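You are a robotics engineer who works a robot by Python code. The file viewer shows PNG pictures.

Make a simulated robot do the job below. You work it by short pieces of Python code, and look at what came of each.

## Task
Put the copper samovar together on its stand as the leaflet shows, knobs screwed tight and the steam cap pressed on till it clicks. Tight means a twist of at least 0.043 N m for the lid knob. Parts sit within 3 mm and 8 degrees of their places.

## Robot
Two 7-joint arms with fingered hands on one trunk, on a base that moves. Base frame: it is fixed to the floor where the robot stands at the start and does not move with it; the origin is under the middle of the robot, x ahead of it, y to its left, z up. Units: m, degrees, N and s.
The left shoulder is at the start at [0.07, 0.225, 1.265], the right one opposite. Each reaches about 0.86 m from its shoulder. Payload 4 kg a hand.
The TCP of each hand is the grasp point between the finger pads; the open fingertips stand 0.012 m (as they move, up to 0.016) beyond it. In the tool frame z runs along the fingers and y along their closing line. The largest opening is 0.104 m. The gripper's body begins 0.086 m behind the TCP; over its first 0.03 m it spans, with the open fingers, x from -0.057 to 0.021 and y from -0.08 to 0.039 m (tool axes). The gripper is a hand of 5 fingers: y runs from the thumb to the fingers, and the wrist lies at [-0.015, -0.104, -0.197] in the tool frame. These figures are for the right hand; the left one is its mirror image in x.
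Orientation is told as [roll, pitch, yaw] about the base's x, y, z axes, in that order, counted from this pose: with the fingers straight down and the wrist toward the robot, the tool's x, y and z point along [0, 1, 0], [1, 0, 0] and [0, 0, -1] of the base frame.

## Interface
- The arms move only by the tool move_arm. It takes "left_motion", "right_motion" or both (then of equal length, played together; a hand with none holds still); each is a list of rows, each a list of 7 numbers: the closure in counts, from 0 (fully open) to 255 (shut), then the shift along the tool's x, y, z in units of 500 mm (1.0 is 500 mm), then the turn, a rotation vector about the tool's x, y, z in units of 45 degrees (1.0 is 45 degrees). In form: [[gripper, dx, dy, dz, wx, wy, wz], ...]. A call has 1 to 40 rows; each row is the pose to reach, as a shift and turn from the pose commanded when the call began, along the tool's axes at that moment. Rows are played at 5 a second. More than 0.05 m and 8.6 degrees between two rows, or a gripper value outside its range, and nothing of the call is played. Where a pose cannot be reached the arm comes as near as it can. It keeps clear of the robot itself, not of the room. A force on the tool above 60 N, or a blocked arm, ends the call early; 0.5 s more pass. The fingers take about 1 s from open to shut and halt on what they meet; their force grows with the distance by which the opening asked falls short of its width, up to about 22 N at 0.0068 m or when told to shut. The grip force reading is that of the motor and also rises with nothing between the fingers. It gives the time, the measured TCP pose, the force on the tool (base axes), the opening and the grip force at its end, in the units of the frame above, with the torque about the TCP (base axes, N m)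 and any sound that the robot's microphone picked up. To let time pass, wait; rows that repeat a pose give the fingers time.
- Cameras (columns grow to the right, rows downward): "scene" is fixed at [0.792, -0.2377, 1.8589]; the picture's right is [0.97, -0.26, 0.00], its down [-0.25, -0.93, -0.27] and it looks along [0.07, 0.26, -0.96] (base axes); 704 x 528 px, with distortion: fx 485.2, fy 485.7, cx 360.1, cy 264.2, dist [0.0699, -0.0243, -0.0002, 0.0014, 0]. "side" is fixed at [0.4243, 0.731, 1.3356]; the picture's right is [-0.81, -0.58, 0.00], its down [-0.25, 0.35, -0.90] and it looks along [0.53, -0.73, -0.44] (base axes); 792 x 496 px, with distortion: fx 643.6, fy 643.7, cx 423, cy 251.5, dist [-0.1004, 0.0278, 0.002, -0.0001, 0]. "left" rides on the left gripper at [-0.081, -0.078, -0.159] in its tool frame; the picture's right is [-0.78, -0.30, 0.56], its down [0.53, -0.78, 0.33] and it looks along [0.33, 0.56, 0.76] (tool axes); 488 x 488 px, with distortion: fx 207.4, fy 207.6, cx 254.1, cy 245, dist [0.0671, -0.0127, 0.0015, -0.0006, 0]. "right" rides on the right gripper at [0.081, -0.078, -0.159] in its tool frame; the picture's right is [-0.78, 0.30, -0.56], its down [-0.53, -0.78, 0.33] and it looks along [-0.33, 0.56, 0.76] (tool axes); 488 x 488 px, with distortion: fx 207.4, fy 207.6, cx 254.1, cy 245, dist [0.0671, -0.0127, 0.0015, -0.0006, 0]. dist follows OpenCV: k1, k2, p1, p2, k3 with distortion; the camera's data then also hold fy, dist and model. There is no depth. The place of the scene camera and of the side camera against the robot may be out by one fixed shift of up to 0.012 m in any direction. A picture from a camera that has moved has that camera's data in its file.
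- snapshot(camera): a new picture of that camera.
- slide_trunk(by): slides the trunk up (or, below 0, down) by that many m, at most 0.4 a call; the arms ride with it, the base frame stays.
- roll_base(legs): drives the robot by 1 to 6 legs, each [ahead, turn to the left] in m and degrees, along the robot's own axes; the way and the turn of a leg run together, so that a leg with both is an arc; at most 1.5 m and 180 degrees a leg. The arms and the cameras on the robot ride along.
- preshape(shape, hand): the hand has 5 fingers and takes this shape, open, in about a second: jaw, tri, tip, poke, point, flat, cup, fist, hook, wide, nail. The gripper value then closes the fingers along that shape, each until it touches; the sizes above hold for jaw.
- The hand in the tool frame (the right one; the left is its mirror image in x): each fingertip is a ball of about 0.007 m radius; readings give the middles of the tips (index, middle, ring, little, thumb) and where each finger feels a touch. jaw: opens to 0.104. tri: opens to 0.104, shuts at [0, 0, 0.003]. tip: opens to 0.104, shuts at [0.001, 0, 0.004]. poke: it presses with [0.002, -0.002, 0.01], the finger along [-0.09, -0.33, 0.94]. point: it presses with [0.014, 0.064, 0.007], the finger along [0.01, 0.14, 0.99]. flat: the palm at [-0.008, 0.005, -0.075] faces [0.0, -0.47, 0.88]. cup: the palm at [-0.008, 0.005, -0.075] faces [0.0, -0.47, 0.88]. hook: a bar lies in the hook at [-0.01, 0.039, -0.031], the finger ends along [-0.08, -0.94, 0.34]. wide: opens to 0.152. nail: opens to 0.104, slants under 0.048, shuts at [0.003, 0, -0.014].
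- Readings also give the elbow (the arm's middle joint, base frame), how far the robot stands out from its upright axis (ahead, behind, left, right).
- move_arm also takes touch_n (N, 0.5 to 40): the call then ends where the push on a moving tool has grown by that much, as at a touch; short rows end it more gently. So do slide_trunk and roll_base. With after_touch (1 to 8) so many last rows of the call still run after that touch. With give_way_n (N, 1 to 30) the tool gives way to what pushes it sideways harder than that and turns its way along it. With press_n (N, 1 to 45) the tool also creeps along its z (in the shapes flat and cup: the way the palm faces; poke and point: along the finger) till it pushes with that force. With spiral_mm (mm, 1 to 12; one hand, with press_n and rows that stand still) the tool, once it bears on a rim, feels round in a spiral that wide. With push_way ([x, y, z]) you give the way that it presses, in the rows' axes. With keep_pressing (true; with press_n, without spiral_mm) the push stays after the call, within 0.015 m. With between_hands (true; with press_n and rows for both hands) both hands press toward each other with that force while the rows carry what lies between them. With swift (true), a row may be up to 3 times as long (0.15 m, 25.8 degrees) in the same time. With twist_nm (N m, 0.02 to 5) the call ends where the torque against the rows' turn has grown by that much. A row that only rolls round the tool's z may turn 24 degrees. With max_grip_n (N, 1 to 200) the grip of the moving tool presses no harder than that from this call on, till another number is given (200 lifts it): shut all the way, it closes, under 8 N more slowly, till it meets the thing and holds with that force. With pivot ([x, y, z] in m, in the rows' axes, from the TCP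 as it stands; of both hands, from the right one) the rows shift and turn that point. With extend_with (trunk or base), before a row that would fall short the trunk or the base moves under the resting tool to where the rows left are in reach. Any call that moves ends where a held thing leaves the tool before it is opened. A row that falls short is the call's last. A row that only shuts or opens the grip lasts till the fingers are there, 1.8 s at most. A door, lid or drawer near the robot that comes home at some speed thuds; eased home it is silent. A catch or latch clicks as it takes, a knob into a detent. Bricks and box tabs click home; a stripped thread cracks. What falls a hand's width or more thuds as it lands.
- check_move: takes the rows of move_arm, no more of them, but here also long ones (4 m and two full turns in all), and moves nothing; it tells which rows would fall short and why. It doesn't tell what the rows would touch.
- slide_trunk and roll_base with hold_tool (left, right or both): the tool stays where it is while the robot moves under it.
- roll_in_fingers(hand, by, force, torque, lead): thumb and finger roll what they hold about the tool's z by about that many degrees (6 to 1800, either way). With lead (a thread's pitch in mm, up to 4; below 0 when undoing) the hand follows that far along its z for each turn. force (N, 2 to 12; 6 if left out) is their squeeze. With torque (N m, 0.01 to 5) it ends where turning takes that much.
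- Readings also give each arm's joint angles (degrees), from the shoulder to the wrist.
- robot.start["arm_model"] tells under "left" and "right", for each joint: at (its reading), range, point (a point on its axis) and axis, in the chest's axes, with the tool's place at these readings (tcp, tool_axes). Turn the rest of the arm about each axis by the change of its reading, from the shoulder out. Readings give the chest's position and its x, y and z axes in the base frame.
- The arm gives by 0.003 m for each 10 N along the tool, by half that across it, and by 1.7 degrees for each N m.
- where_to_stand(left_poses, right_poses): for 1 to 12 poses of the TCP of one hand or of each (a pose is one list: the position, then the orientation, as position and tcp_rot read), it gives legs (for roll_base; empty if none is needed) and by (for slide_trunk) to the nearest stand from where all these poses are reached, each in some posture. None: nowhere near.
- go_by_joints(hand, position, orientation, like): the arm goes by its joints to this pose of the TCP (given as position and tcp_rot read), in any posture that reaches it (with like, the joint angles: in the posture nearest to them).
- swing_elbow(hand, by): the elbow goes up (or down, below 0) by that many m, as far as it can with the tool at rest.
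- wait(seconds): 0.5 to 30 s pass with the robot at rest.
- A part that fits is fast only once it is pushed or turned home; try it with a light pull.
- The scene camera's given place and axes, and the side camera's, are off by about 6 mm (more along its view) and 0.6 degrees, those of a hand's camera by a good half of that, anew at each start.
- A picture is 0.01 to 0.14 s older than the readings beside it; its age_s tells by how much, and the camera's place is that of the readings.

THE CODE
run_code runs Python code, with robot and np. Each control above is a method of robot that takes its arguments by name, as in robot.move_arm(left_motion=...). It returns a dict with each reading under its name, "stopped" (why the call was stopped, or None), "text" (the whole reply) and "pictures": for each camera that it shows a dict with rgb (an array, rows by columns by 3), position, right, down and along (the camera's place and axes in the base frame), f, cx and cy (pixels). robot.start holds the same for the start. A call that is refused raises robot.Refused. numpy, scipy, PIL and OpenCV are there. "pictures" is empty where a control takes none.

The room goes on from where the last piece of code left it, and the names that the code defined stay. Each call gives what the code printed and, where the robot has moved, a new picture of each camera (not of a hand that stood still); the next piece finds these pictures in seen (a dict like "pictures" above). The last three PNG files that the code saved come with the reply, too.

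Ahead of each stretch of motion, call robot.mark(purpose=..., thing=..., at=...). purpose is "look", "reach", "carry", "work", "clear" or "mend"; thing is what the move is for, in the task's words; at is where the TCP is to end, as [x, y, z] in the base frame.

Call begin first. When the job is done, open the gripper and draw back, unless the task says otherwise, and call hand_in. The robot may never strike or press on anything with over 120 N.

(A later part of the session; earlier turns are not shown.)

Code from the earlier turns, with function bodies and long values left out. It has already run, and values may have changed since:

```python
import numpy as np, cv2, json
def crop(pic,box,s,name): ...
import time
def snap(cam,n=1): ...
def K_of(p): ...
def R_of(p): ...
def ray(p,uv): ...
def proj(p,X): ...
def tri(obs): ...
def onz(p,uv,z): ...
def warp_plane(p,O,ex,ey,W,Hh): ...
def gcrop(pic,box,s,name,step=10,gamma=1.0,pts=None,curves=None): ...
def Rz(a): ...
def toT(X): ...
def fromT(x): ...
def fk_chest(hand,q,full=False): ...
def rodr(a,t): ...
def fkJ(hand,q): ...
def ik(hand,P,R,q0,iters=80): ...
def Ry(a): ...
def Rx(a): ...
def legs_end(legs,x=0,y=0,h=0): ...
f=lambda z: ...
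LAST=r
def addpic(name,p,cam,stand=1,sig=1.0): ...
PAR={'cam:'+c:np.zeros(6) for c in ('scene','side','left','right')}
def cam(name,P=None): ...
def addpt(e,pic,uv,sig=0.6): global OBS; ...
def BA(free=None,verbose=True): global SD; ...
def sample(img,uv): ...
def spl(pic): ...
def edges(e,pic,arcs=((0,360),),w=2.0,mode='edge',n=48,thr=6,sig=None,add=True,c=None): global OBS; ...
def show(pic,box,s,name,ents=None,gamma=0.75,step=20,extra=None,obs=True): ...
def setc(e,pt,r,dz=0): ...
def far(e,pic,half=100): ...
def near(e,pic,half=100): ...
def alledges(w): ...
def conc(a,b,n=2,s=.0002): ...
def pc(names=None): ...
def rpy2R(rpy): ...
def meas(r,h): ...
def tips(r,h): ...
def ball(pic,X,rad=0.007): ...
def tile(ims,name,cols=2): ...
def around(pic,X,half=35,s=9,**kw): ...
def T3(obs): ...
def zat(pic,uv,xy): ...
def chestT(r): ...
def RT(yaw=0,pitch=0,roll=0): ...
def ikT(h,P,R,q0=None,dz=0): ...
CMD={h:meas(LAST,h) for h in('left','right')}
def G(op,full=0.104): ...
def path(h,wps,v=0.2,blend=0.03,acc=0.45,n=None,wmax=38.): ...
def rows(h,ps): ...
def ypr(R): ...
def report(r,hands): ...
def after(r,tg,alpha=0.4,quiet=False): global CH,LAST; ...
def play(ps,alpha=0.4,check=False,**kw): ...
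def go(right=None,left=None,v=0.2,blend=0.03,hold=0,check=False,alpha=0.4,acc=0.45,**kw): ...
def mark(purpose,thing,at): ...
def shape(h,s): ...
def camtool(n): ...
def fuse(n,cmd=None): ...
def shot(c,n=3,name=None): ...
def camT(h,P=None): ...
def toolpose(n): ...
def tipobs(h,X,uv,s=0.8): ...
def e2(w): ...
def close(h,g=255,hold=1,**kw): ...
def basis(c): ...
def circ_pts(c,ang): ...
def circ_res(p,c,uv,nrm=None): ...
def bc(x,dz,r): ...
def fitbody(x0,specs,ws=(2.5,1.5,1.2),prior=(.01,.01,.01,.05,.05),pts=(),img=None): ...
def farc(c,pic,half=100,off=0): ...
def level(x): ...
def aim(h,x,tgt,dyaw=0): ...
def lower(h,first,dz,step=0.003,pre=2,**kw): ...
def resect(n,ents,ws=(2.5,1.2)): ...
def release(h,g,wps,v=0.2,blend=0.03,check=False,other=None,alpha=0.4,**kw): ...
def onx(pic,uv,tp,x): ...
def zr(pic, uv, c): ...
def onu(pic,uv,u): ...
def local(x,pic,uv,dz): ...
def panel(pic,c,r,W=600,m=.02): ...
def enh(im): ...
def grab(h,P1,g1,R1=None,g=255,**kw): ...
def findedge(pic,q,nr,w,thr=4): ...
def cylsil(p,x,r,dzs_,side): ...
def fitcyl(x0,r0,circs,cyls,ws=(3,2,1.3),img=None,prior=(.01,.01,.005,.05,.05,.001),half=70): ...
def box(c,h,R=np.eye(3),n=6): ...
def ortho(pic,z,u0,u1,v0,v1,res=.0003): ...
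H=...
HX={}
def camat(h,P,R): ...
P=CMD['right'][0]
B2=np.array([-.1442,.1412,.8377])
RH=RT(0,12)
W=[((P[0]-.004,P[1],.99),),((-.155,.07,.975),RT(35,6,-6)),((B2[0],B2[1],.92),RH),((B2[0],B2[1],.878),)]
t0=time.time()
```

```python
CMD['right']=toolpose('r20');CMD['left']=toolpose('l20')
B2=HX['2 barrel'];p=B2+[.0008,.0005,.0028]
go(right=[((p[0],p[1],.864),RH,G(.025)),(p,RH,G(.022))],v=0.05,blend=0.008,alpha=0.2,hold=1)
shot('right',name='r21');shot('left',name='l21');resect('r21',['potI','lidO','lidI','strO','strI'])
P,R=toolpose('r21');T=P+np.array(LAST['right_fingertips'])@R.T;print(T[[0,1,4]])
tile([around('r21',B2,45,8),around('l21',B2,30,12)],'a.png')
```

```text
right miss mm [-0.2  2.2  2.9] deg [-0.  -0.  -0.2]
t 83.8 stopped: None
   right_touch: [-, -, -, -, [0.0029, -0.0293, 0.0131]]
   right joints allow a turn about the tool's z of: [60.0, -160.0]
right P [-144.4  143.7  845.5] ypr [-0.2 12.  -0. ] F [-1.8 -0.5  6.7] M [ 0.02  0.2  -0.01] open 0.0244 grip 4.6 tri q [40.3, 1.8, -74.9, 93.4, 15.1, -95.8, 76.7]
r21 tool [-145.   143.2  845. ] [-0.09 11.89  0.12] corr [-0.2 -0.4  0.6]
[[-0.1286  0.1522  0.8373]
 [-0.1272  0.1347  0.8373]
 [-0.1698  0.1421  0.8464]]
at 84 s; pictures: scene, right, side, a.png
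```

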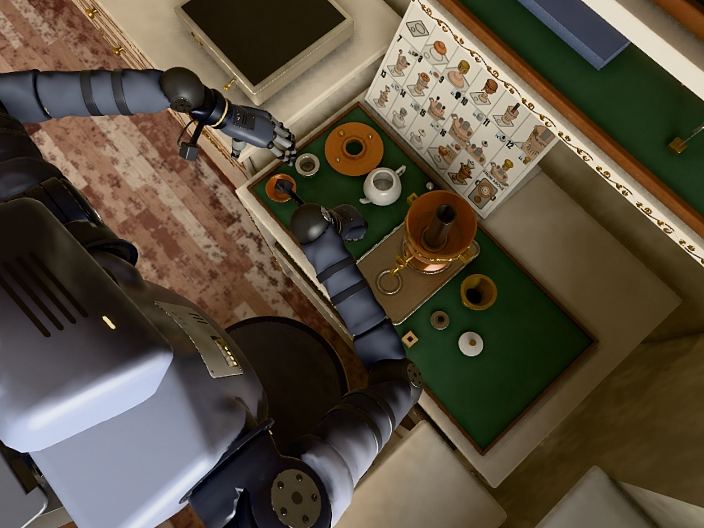

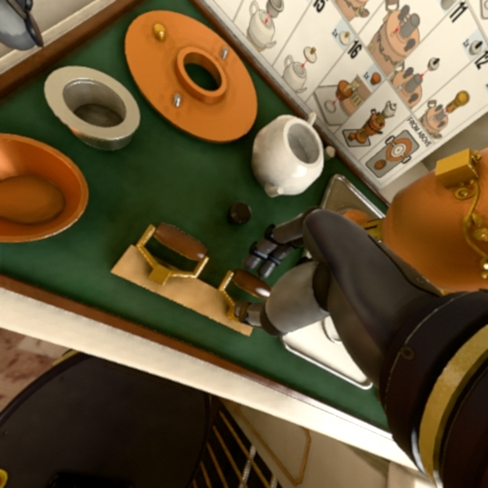

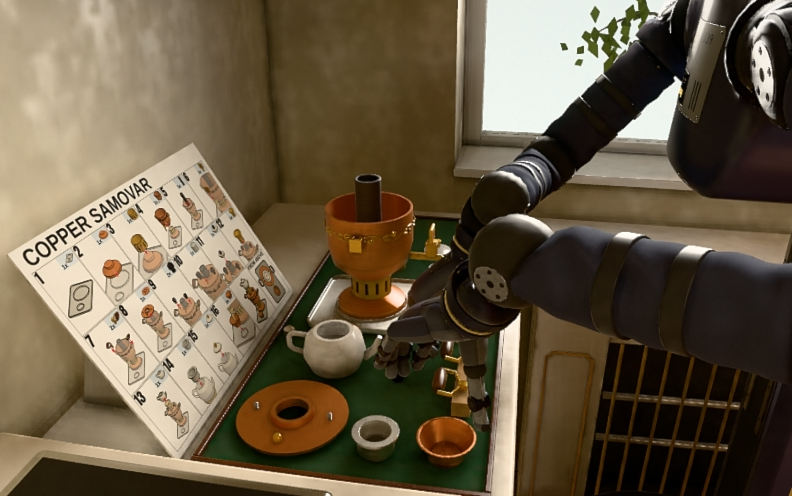

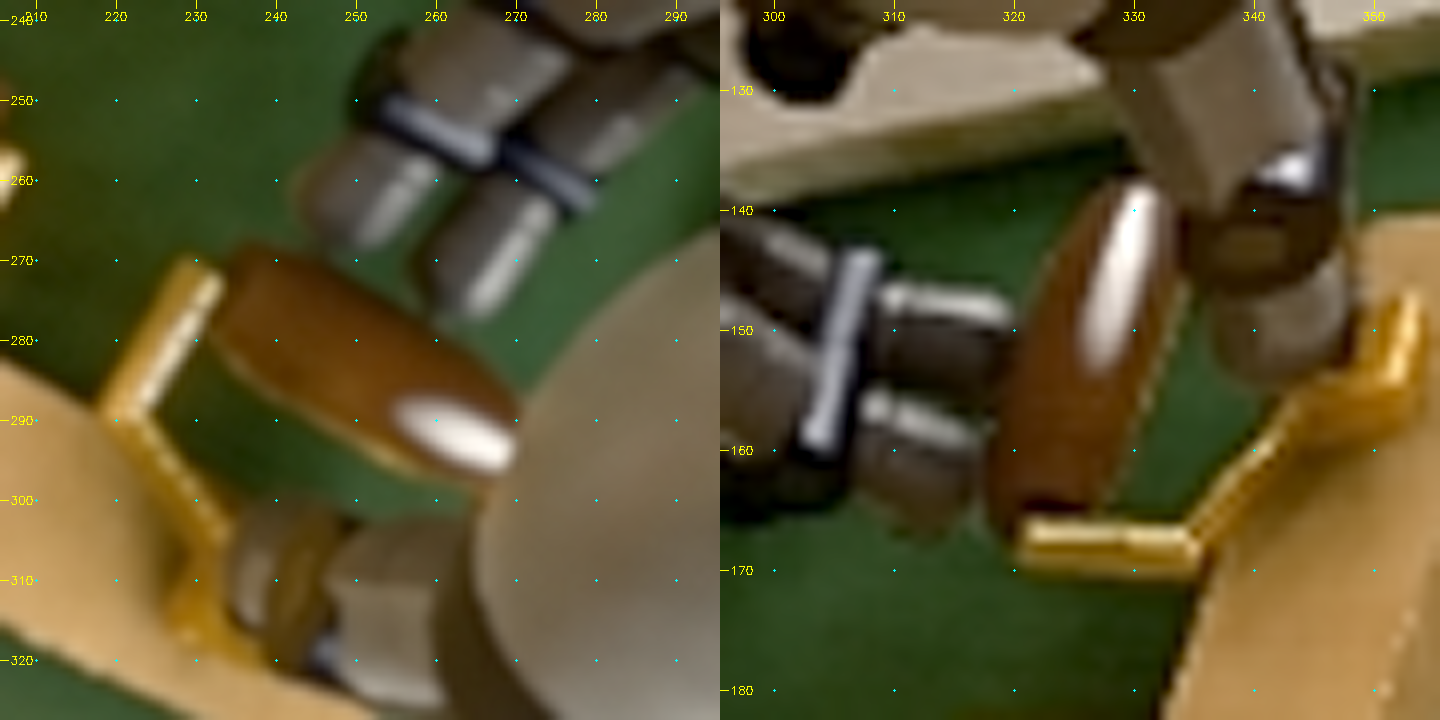

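```python
Pc=np.array([-.1447,.1432,.8428]);CMD['right']=(Pc,RH)
mark('mend','handle',p)
up=np.array([p[0],p[1],.8475])
r=play({'right':[(up,RH,G(.022)),(up,RH,G(.0185)),(p+[0,0,.002],RH,G(.0185)),(p,RH,G(.0185))]},0.0,max_grip_n=200);print(r['right_fingertips'])
```

```text
right miss mm [1.2 0.3 1.1] deg [-0.  -0.1 -0.2]
t 85.1 stopped: None
   right_touch: [[0.0095, 0.0082, 0.0033], [-0.0089, 0.0073, 0.0027], -, -, [0.0007, -0.0095, 0.0017]]
   right joints allow a turn about the tool's z of: [70.0, -160.0]
right P [-143.   141.8  843.7] ypr [-0.2 11.9 -0. ] F [ 0.9 -1.6  0.8] M [ 0.02 -0.01  0.  ] open 0.0182 grip 1.7 tri q [40.1, 2.1, -74.8, 93.5, 14.9, -95.5, 76.5]
[[0.0086, 0.0128, 0.0029], [-0.0087, 0.0139, 0.0044], [-0.0247, -0.006, -0.0643], [-0.036, -0.0058, -0.0702], [-0.0001, -0.016, 0.0021]]
at 85 s; pictures: scene, right, side
```

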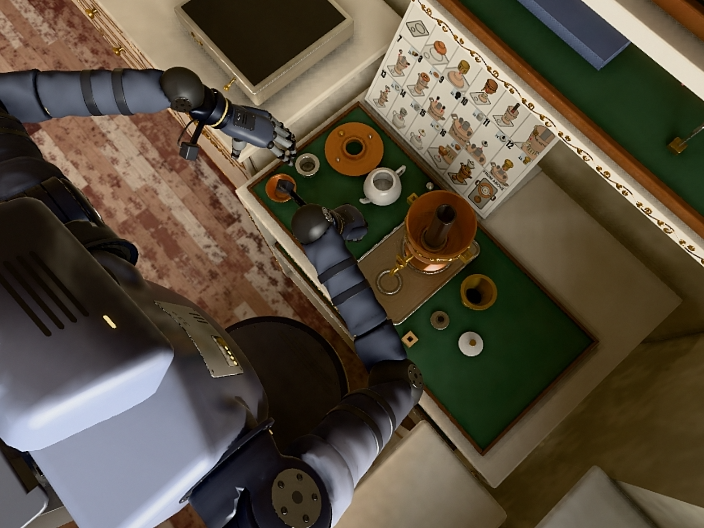

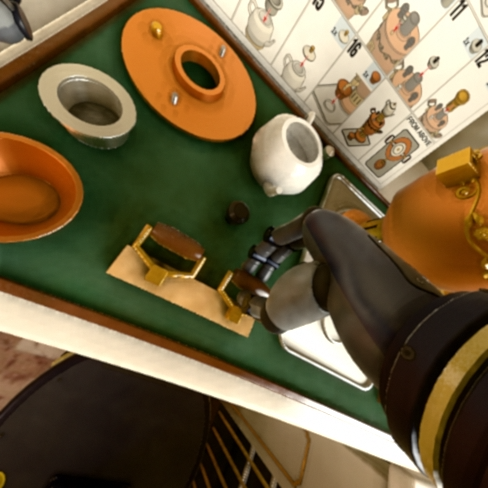

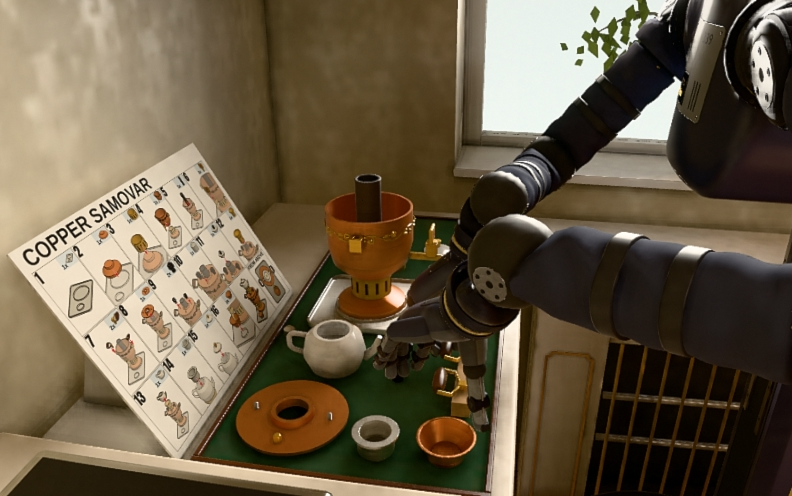

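```python
CMD['right']=(np.array([-.1436,.1416,.8433]),RH)
mark('reach','handle',CMD['right'][0])
r=close('right',hold=2)
LUGL=T3([('c19',(413.1,198.1)),('s19',(355.3,236.5))]);print(LUGL);LUGL=LUGL[0]
RL=RT(90.2,12);hov=LUGL+[-.0003,.0321,.0051+.039]
mark('carry','handle',hov-[0,0,.032])
P=CMD['right'][0]
r=go(right=[(P+[0,0,.055],),((-.11,.14,1.0),RT(40,12)),((-.012,.106,1.03),RT(86,12)),(hov,RL)],v=0.15,blend=0.02,hold=1,acc=.25)
shot('right',name='r22');shot('side',name='s22');shot('scene',name='c22');shot('left',name='l22')
tile([around('r22',LUGL+[0,0,.02],55,6.4,gamma=.7),around('s22',LUGL+[0,0,.02],35,10,gamma=.7),around('l22',LUGL+[0,0,.02],40,8.7,gamma=.7),around('c22',LUGL+[0,0,.02],35,10,gamma=.7)],'a.png')
```

```text
right miss mm [-0.6  0.7 -1.6] deg [-0.   0.  -0.2]
t 86.1 stopped: None
   left_mean force: [-0.15, 0.12, 0.23]
   right_mean force: [-0.23, 0.38, -0.26]
   right_touch: [[0.0093, 0.008, 0.0038], [-0.0089, 0.0085, 0.0028], -, -, [0.0004, -0.0094, 0.0021]]
   right joints allow a turn about the tool's z of: [70.0, -160.0]
right P [-144.2  142.3  841.7] ypr [-0.2 12.  -0. ] F [ 0.   1.7 -0.6] M [-0.01  0.05  0.01] open 0.0142 grip 22.5 tri q [40.0, 2.2, -74.9, 93.4, 14.9, -95.4, 76.6]
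[[0.0101, 0.0114, 0.0035], [-0.0084, 0.0123, 0.0029], [-0.0252, -0.0039, -0.0651], [-0.0368, -0.0052, -0.0701], [-0.0001, -0.0142, 0.0024]]
(array([-0.0009,  0.0685,  0.9658]), [0.0012, 0.0012])
right miss mm [-0.5 -0.  -1.5] deg [-0.1  -0.2  -0.56]
t 90.2 stopped: None
   right_touch: [[0.0088, 0.0067, 0.003], [-0.0075, 0.0076, 0.0034], -, -, [0.0008, -0.0093, 0.0012]]
   right joints allow a turn about the tool's z of: [150.0, -50.0]
right P [  -1.7  100.6 1008.4] ypr [89.6 12.1 -0.2] F [-0.5  0.4 -0.8] M [-0.02  0.01  0.03] open 0.014 grip 22.4 tri q [67.4, 5.2, -59.0, 68.9, 71.8, -85.6, -35.0]
at 90 s; pictures: scene, right, side, a.png
```

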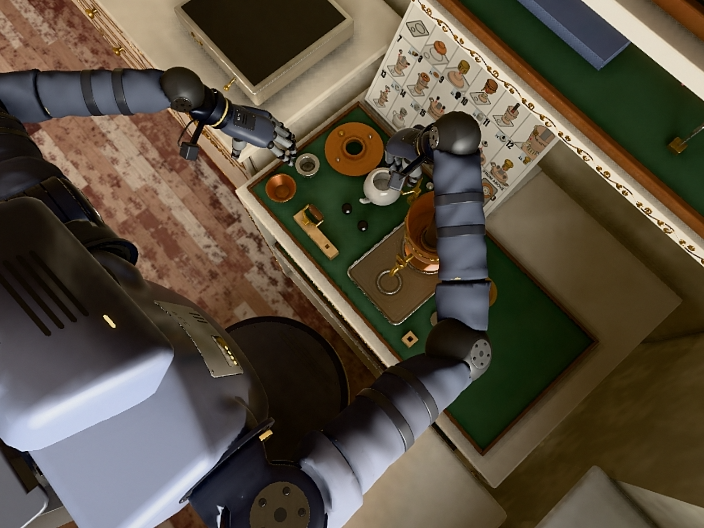

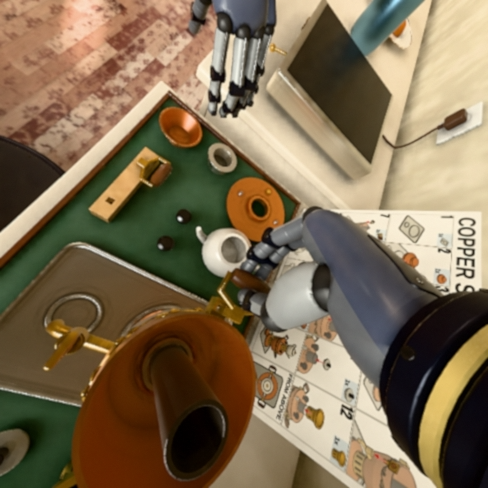

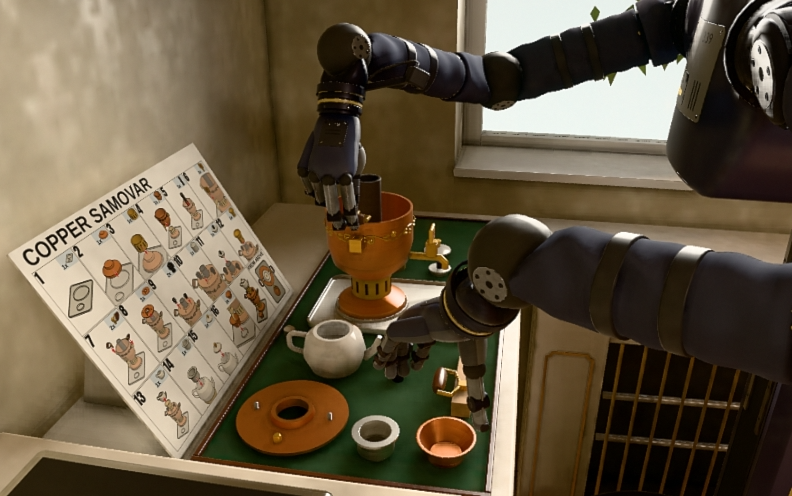

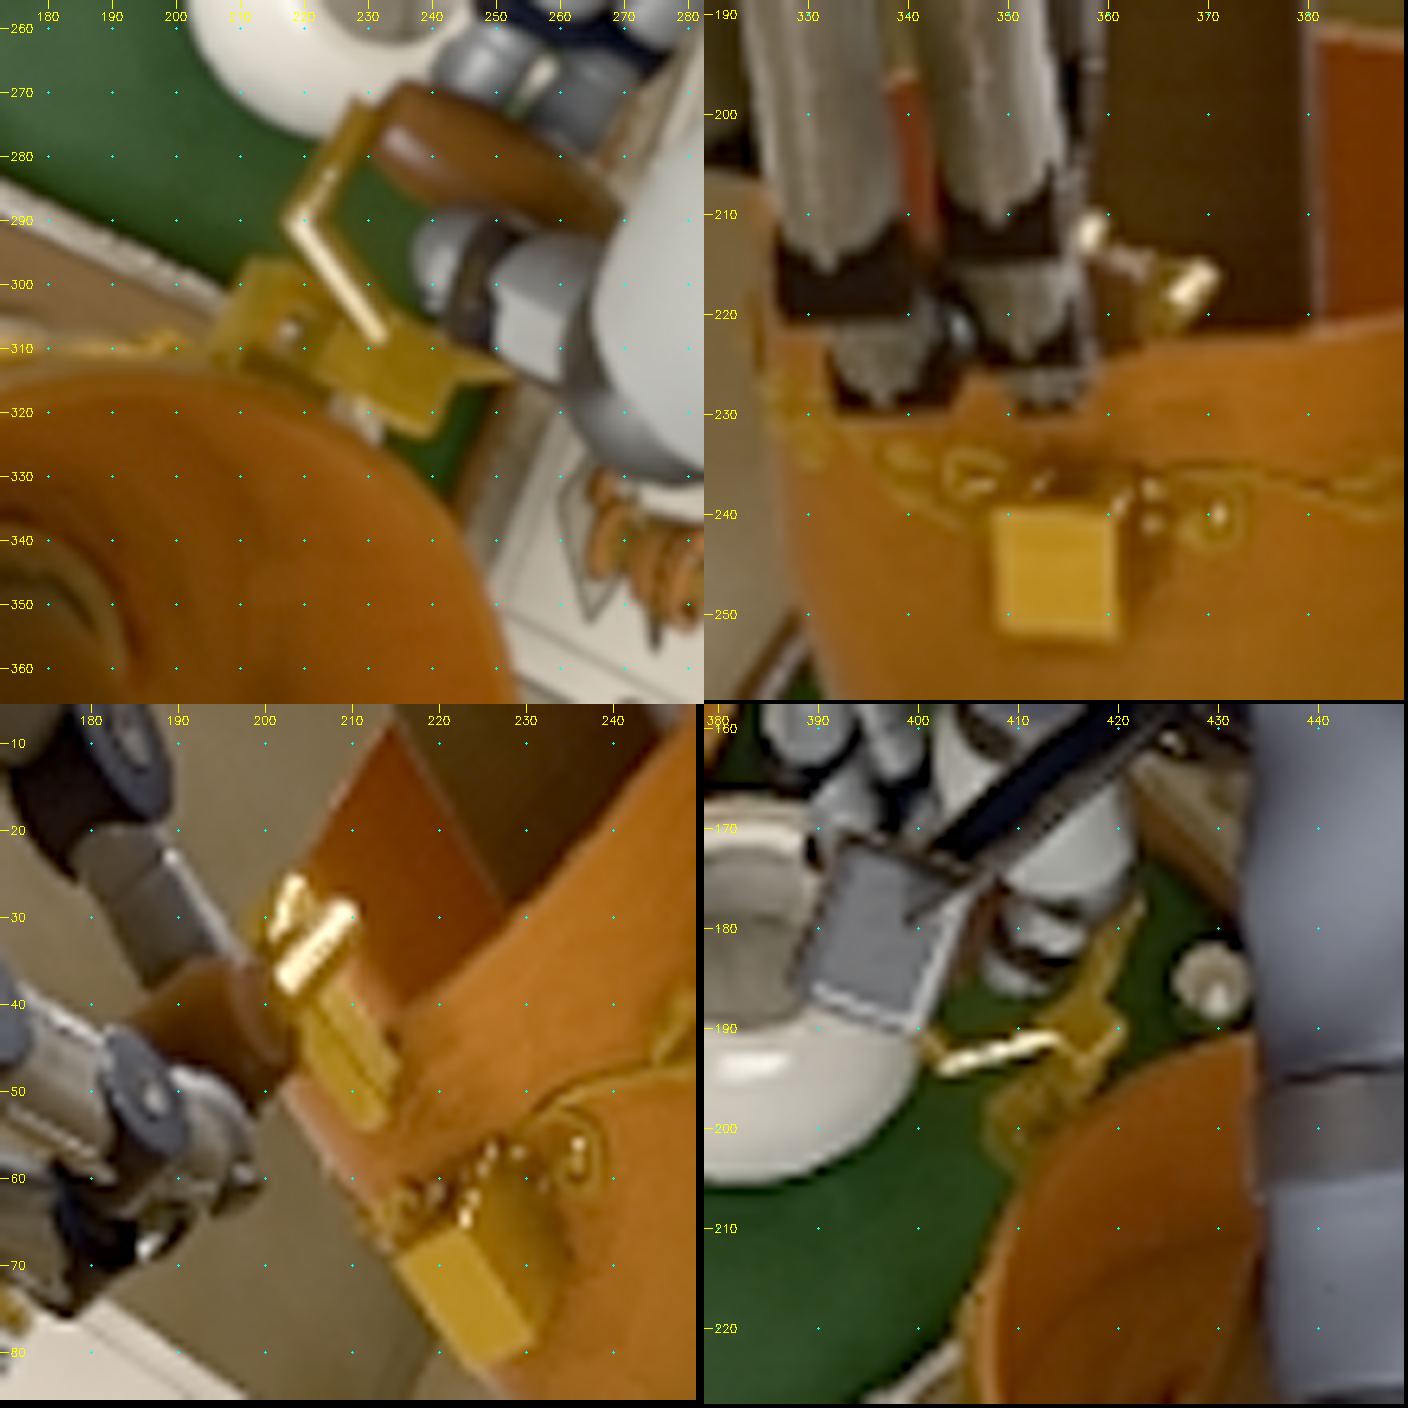

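```python
resect('r22',['potI','strO','bowlO',('body2O',((10,150),)),('lidO',((90,270),))]);resect('l22',['potI','strO','bowlO','dampO'])
def hmodel(c,R):
    o=[box([0,0,-.0035],(.0055,.0055,.0035),n=5),box([0,0,-.0185],(.0038,.0038,.0115),n=8)]
    for s in(1,-1): o.append(np.linspace([.005,s*.004,-.001],[.0122,s*.0243,-.001],8));o.append(np.linspace([.0122,s*.0243,-.001],[.0305,s*.0246,.0028],8))
    return np.array(c)+np.concatenate(o)@R.T
def lmodel(c,R=np.eye(3)):
    return np.array(c)+np.concatenate([box([0,0,-.0098],(.0088,.0088,.0098),n=7),box([0,0,0],(.0045,.0045,0),n=5)])@R.T
P,R=toolpose('r22');cube=P+Rz(90)@[-.0321,-.0003,-.0045];print(cube)
M=[hmodel(cube,Rz(89.6)),lmodel(LUGL)]
cc=LUGL+[0,0,.015]
tile([around('r22',cc,22,16,gamma=.7,extra=M,step=5),around('l22',cc,30,11.7,gamma=.7,extra=M,step=5),enh(around('r22',cc,22,16,gamma=.7,step=0)),enh(around('l22',cc,30,11.7,gamma=.7,step=0))],'a.png')
tile([around('c22',cc,14,25,gamma=.7,extra=M,step=5),around('s22',cc,22,16,gamma=.7,extra=M,step=5),enh(around('c22',cc,14,25,gamma=.7,step=0)),enh(around('s22',cc,22,16,gamma=.7,step=0))],'b.png')
```

```text
r22 tool [  -1.    99.5 1009.1] [89.66 12.18 -0.19] corr [-0.2 -0.2  0.5]
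l22 tool [-169.9  352.   929.3] [-44.93   0.01  -0.2 ] corr [-1.   0.1 -0.2]
[-0.0007  0.0674  1.0046]
at 90 s; pictures: a.png, b.png
```

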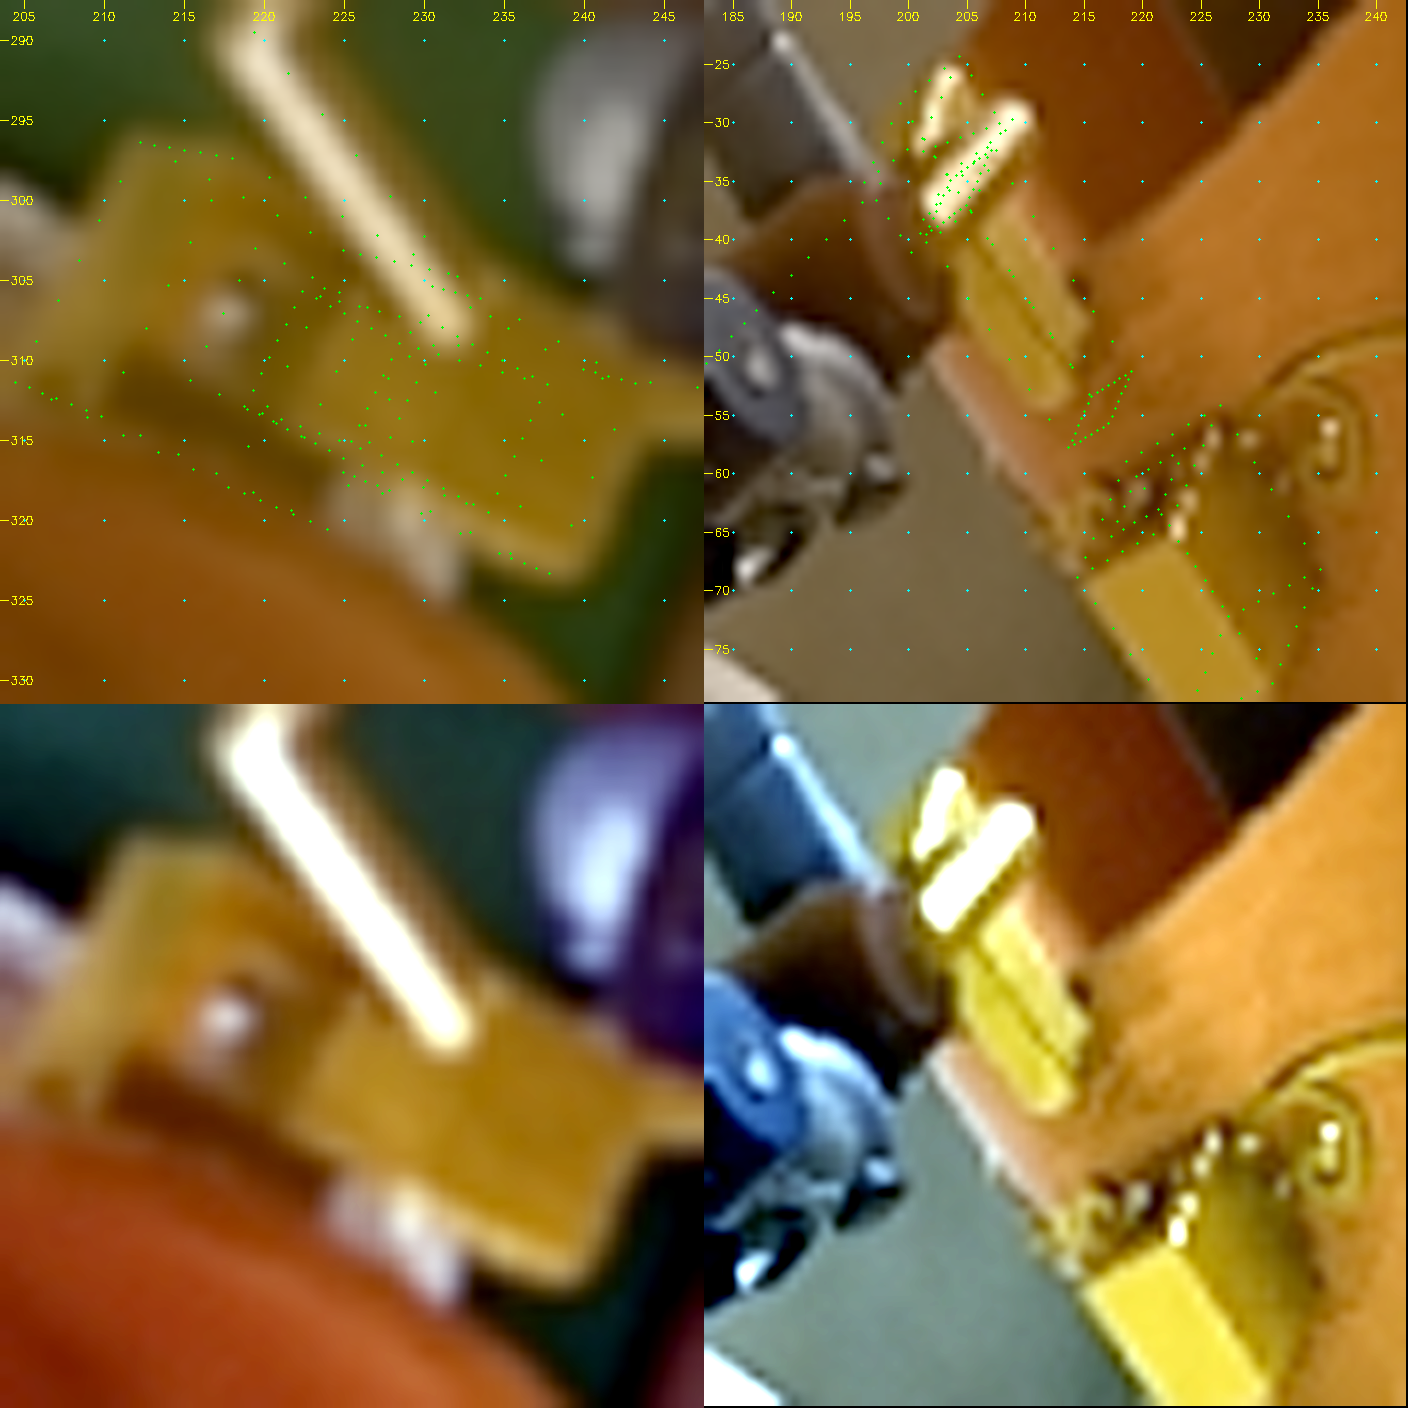

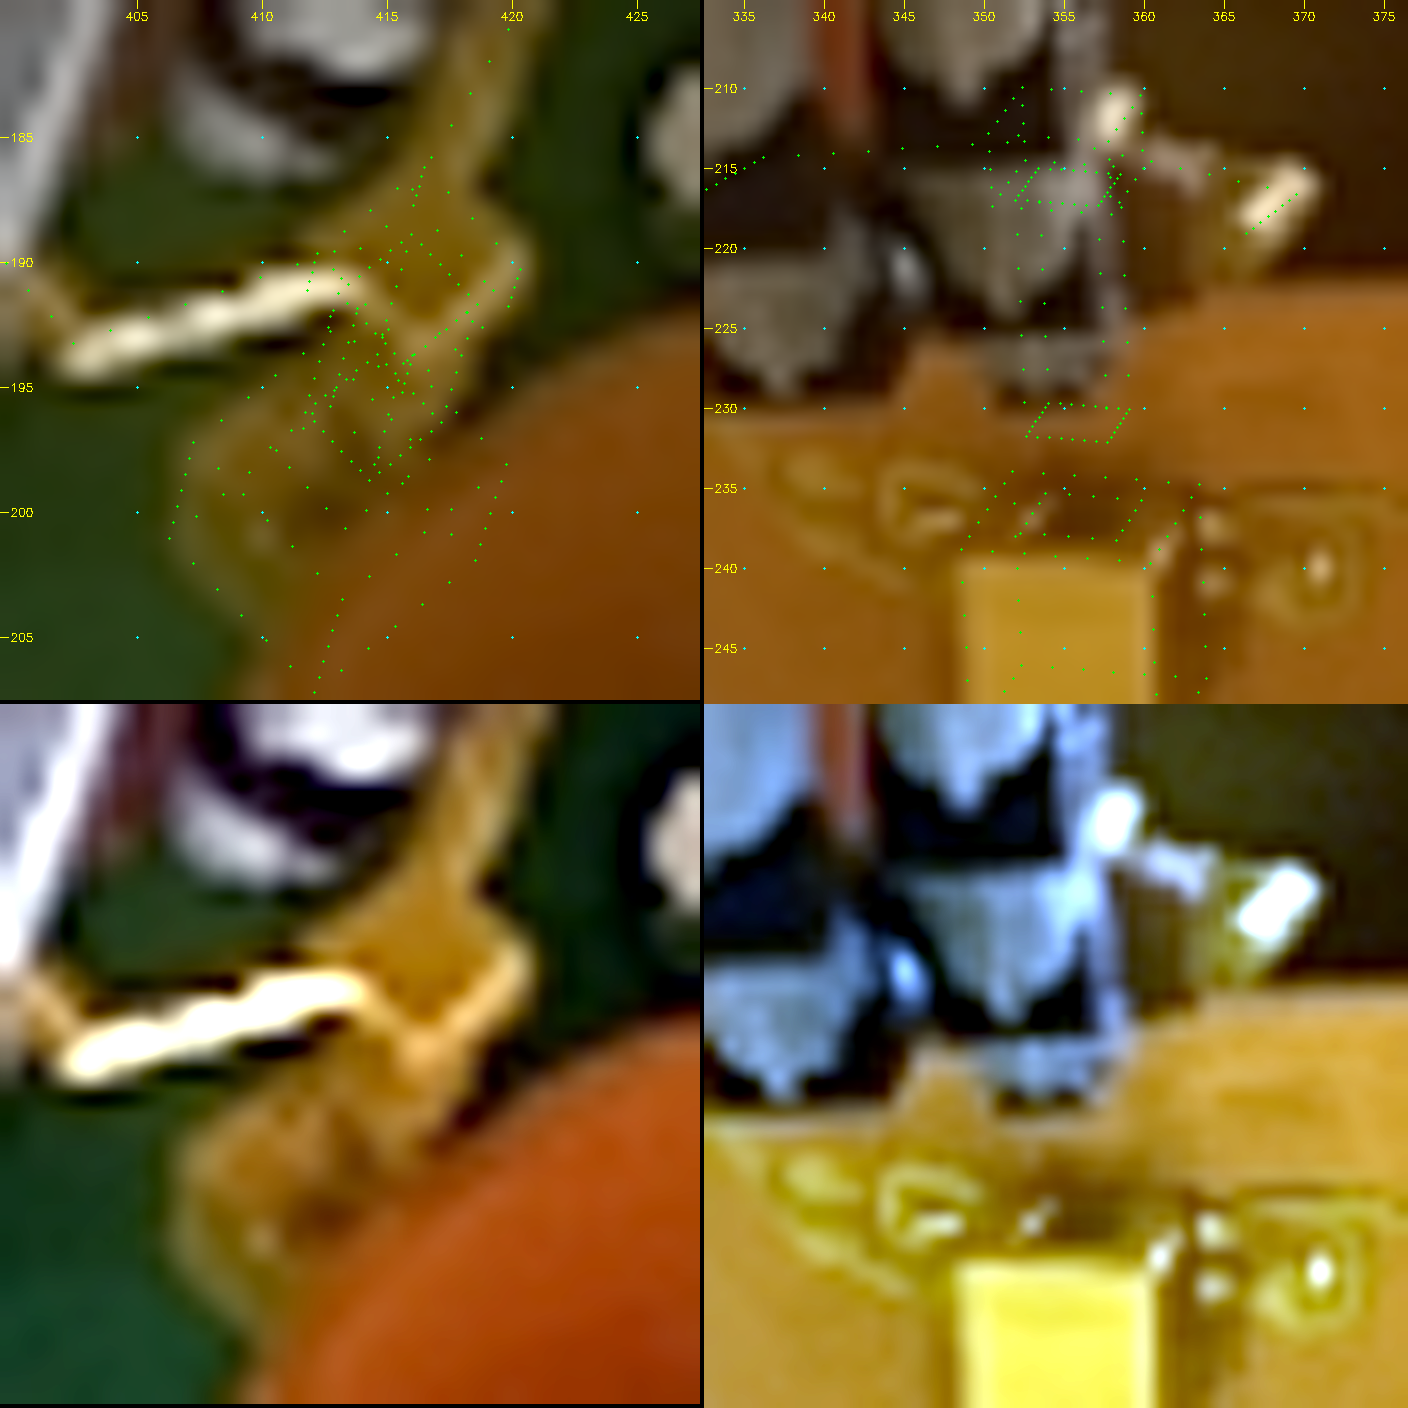

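```python
for k,o in {'peg FI':[('r22',(221.2,313.8)),('l22',(215.8,48.2))],'peg FO':[('r22',(224.8,306.3)),('l22',(213.8,52.3))],'cube IF':[('r22',(230.8,320.3)),('c22',(416.3,194.3))],'cube IB':[('r22',(239.3,324.3)),('c22',(420.7,190))],'knee':[('r22',(219.3,289.8)),('c22',(402.5,193.8)),('s22',(369.7,216)),('l22',(209.7,29.3))],
 'lug FOT':[('l22',(222.8,64.5)),('s22',(360.8,239.8)),('c22',(406.7,198.3))],'lug BOT':[('l22',(214.7,67.6)),('s22',(348.5,239.2)),('c19',(413,192.2))],'lug FOB':[('r22',(210.8,295.8)),('l22',(231.3,79)),('s22',(360.8,252.3))]}.items():
    X,e_=T3(o);print(k,X*1e3,e_)
```

```text
peg FI [ -3.4  64.  979.4] [0.0004, 0.0004]
peg FO [ -3.6  71.6 979.8] [0.0003, 0.0003]
cube IF [  -5.9   60.8 1007.3] [0.0018, 0.0018]
cube IB [   5.2   61.6 1006.4] [0.0003, 0.0003]
knee [ -25.3   79.1 1003.8] [0.0006, 0.0004, 0.0006, 0.0006]
lug FOT [-10.7  76.9 965.2] [0.0005, 0.0007, 0.0012]
lug BOT [  6.8  77.6 966.1] [0.001, 0.0012, 0.0007]
lug FOB [-10.2  77.7 945.4] [0.0012, 0.0007, 0.0008]
at 90 s; pictures: none, as the robot has not moved
```

```python
CMD['right']=toolpose('r22');P,R=CMD['right']
r=lower('right',(P+[-.0014,.001,-.007],Rz(.5)@R),0.031,step=0.004,touch_n=3)
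shot('right',name='r23');shot('left',name='l23')
tile([around('r23',LUGL+[0,0,.005],40,8.7,gamma=.7),around('l23',LUGL+[0,0,.005],30,11.6,gamma=.7)],'a.png')
```

```text
right miss mm [-1.2 -0.   6.5] deg [ 0.08 -0.    0.14]
t 92.8 stopped: stopped in row 10 (right hand): the force on the tool changed by as much as was asked; the commanded pose now lies on the row's line, as far along as the tool got
   right_touch: [[0.0094, 0.008, 0.0025], [-0.0094, 0.0086, 0.0027], -, -, [0.001, -0.0096, 0.0022]]
   right joints allow a turn about the tool's z of: [120.0, -50.0]
   stopped in row 10 (right hand): the force on the tool changed by as much as was asked; the commanded pose now lies on the row's line, as far along as the tool got
right P [ -3.6 100.5 977.6] ypr [90.3 12.1 -0.2] F [-0.1  1.5  0.9] M [0.02 0.01 0.  ] open 0.0133 grip 22.0 tri q [64.7, 5.1, -60.1, 67.9, 70.4, -83.1, -36.9]
at 93 s; pictures: scene, right, side, a.png
```

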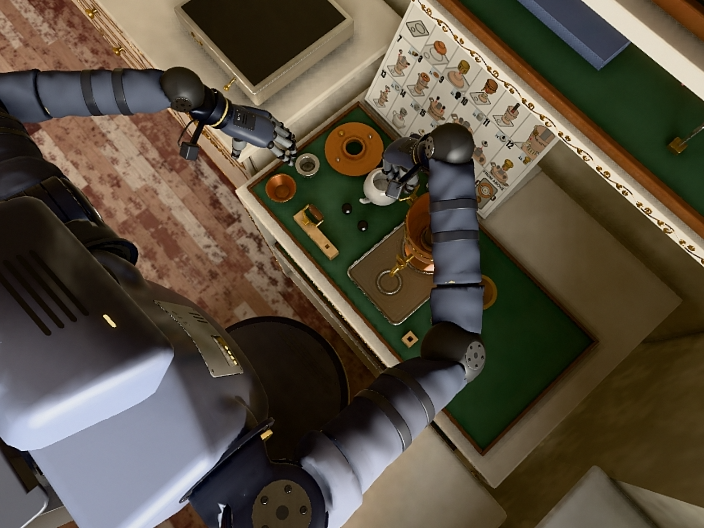

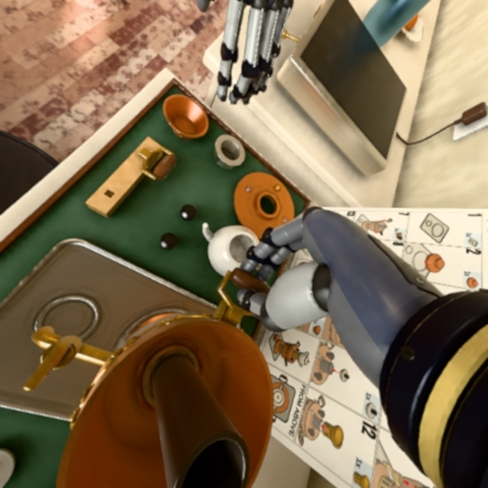

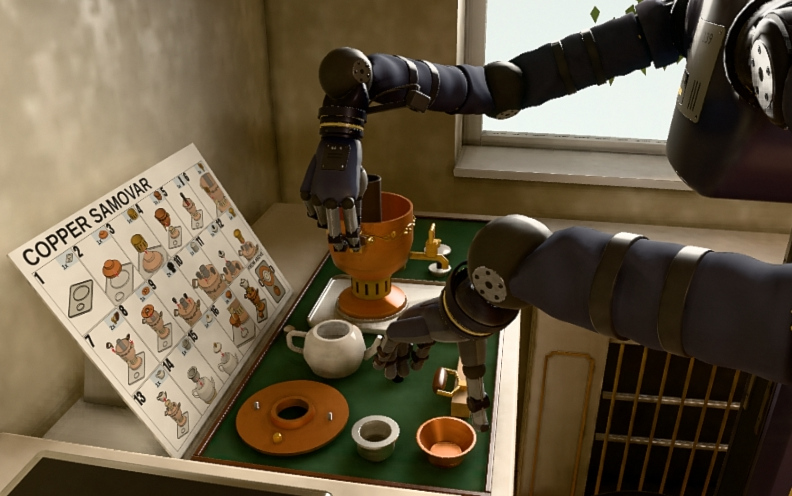

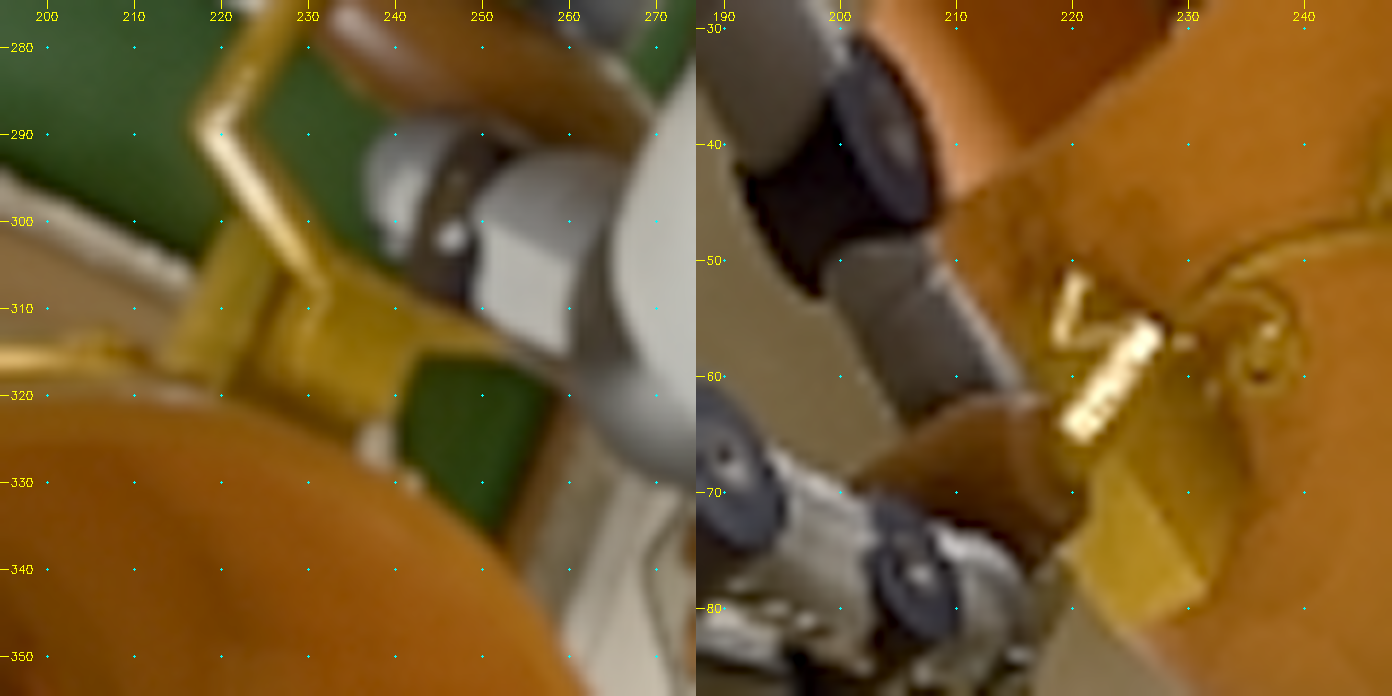

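```python
resect('r23',['potI','strO','bowlO',('body2O',((10,150),)),('lidO',((90,270),))])
CMD['right']=toolpose('r23');CMD['left']=toolpose('l22');P=CMD['right'][0]
B1=HX['1 barrel'];pl=B1+[.0008,-.0005,.0028]
print(proj(camat('right',(-.12,-.28,.92),RT(50)),[(0,-.085,.965),(0,-.085,1.0),(0,-.008,1.03),(0,-.057,.99)]).round().tolist())
mark('reach','handle',pl)
shape('left','tri')
W=[((P[0],P[1],1.05),),((-.13,.04,1.06),RT(80,5)),((-.15,-.2,1.0),RT(60)),((-.12,-.28,.92),RT(50))]
r=release('right',G(.022),W,v=.2,blend=.03,other=[((-.15,.25,.915),RT(-10,9),G(.03)),((pl[0],pl[1],.895),RH,G(.021)),((pl[0],pl[1],.868),RH,G(.0205))])
print(r['left_fingertips'])
shot('left',name='l24');shot('right',name='r24');shot('side',name='s24');shot('scene',name='c24')
```

```text
r23 tool [ -2.8 101.1 978.1] [90.22 12.17 -0.22] corr [-0.1  0.2 -0.3]
[[304.0, 111.0], [327.0, 85.0], [327.0, 2.0], [312.0, 74.0]]
left tri 0.1021 [[-0.008, 0.0579, 0.0026], [0.0097, 0.0589, 0.0047], [0.0253, -0.0064, -0.0509], [0.0365, -0.009, -0.0575], [0.0, -0.059, 0.0019]]
right miss mm [ 1.3 -0.1 -1. ] deg [0.19 0.23 0.2 ]
left miss mm [ 2.3 -0.6 -0.6] deg [-0.  -0.2 -0. ]
t 97.8 stopped: None
   left joints allow a turn about the tool's z of: [230.0, -60.0]
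   right joints allow a turn about the tool's z of: [110.0, -170.0]
right P [-118.7 -280.1  919. ] ypr [50.2  0.   0.3] F [-0.1 -0.9  0.3] M [-0.02  0.01  0.  ] open 0.0217 grip 0.0 tri q [11.1, 74.9, -28.3, 110.8, 88.1, -46.8, -30.2]
left P [-142.6  215.2  867.4] ypr [-0.  11.8  0. ] F [0.7 0.2 0.4] M [-0.01 -0.02 -0.01] open 0.02 grip 0.1 tri q [13.0, 33.7, -35.0, 122.0, 19.1, -91.1, 43.6]
[[-0.0073, 0.0169, 0.0045], [0.0088, 0.0174, 0.004], [0.0255, -0.007, -0.0559], [0.036, -0.0079, -0.0612], [0.0004, -0.0183, 0.0027]]
at 98 s; pictures: scene, right, left, side
```

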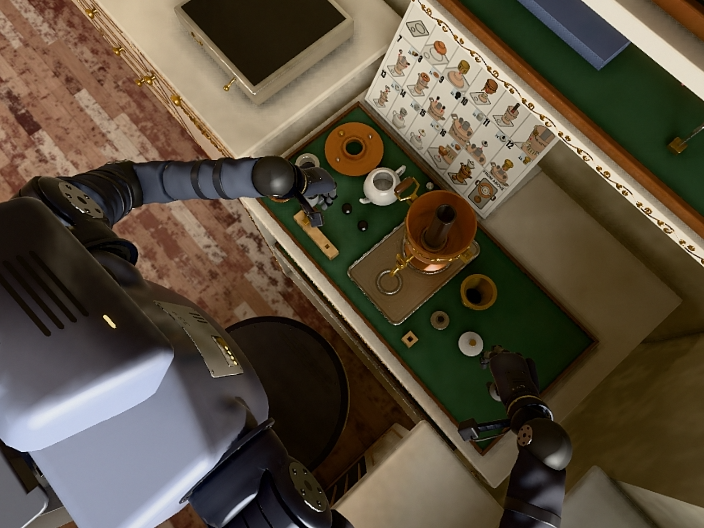

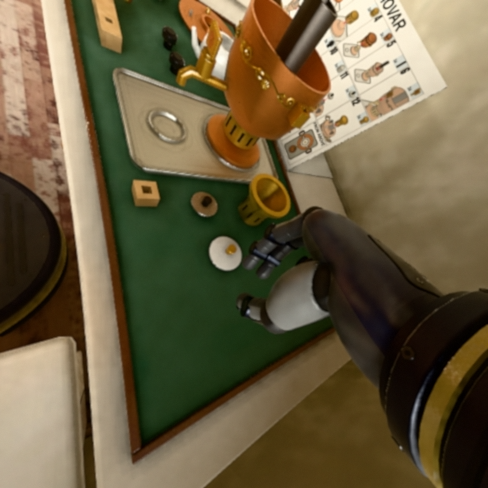

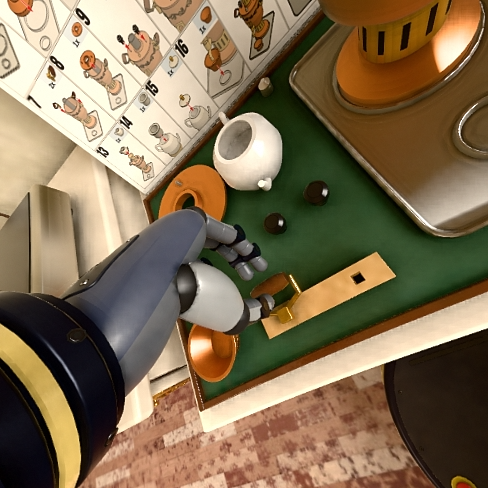

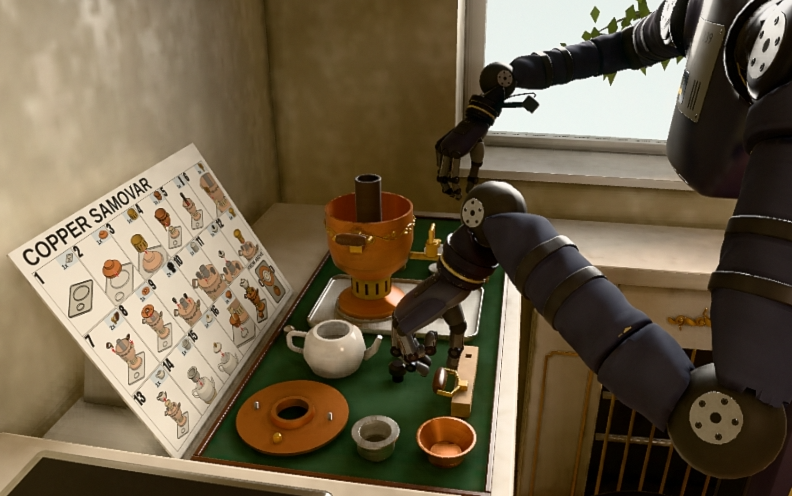

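```python
resect('l24',['potI',('lidO',((-150,20),)),('bowlO',((150,300),)),('foot2O',((20,120),))]);resect('r24',['tlidO','dampO','crownO',('body2O',((150,360),))])
def hmodel(c,R):
    o=[box([0,0,-.0035],(.0057,.0057,.0035),n=5),box([0,0,-.0165],(.0038,.0038,.0095),n=8)]
    for s in(1,-1): o.append(np.linspace([.005,s*.004,-.001],[.0122,s*.0243,-.001],8));o.append(np.linspace([.0122,s*.0243,-.001],[.0305,s*.0246,.0028],8))
    return np.array(c)+np.concatenate(o)@R.T
cb1=np.array([-.1762,.216,.838]);LUGR=np.array([-.0015,-.0853,.9657]);LUGL=np.array([-.0015,.0686,.9657])
tile([around('l24',B1+[-.015,0,0],35,10,extra=[hmodel(cb1,np.eye(3))]),around('s24',B1+[-.015,0,0],25,14,extra=[hmodel(cb1,np.eye(3))]),around('r24',LUGR,22,16,extra=[lmodel(LUGR)],step=5),around('c24',LUGR,14,25,extra=[lmodel(LUGR)],step=5)],'a.png')
tile([around('c24',LUGL+[0,.015,0],25,14,extra=[hmodel(LUGL+[0,0,.007],Rz(90))]),around('s24',LUGL+[0,.015,0],30,11.6,extra=[hmodel(LUGL+[0,0,.007],Rz(90))]),enh(around('r24',LUGR,22,16,step=5)),enh(around('c24',LUGR,14,25,step=5))],'b.png')
```

```text
l24 tool [-143.7  214.3  866.6] [-0.08 11.84 -0.05] corr [-0.  -0.3 -0.1]
r24 tool [-118.4 -280.2  919. ] [50.19 -0.02  0.38] corr [ 0.1  0.7 -0.3]
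at 98 s; pictures: a.png, b.png
```

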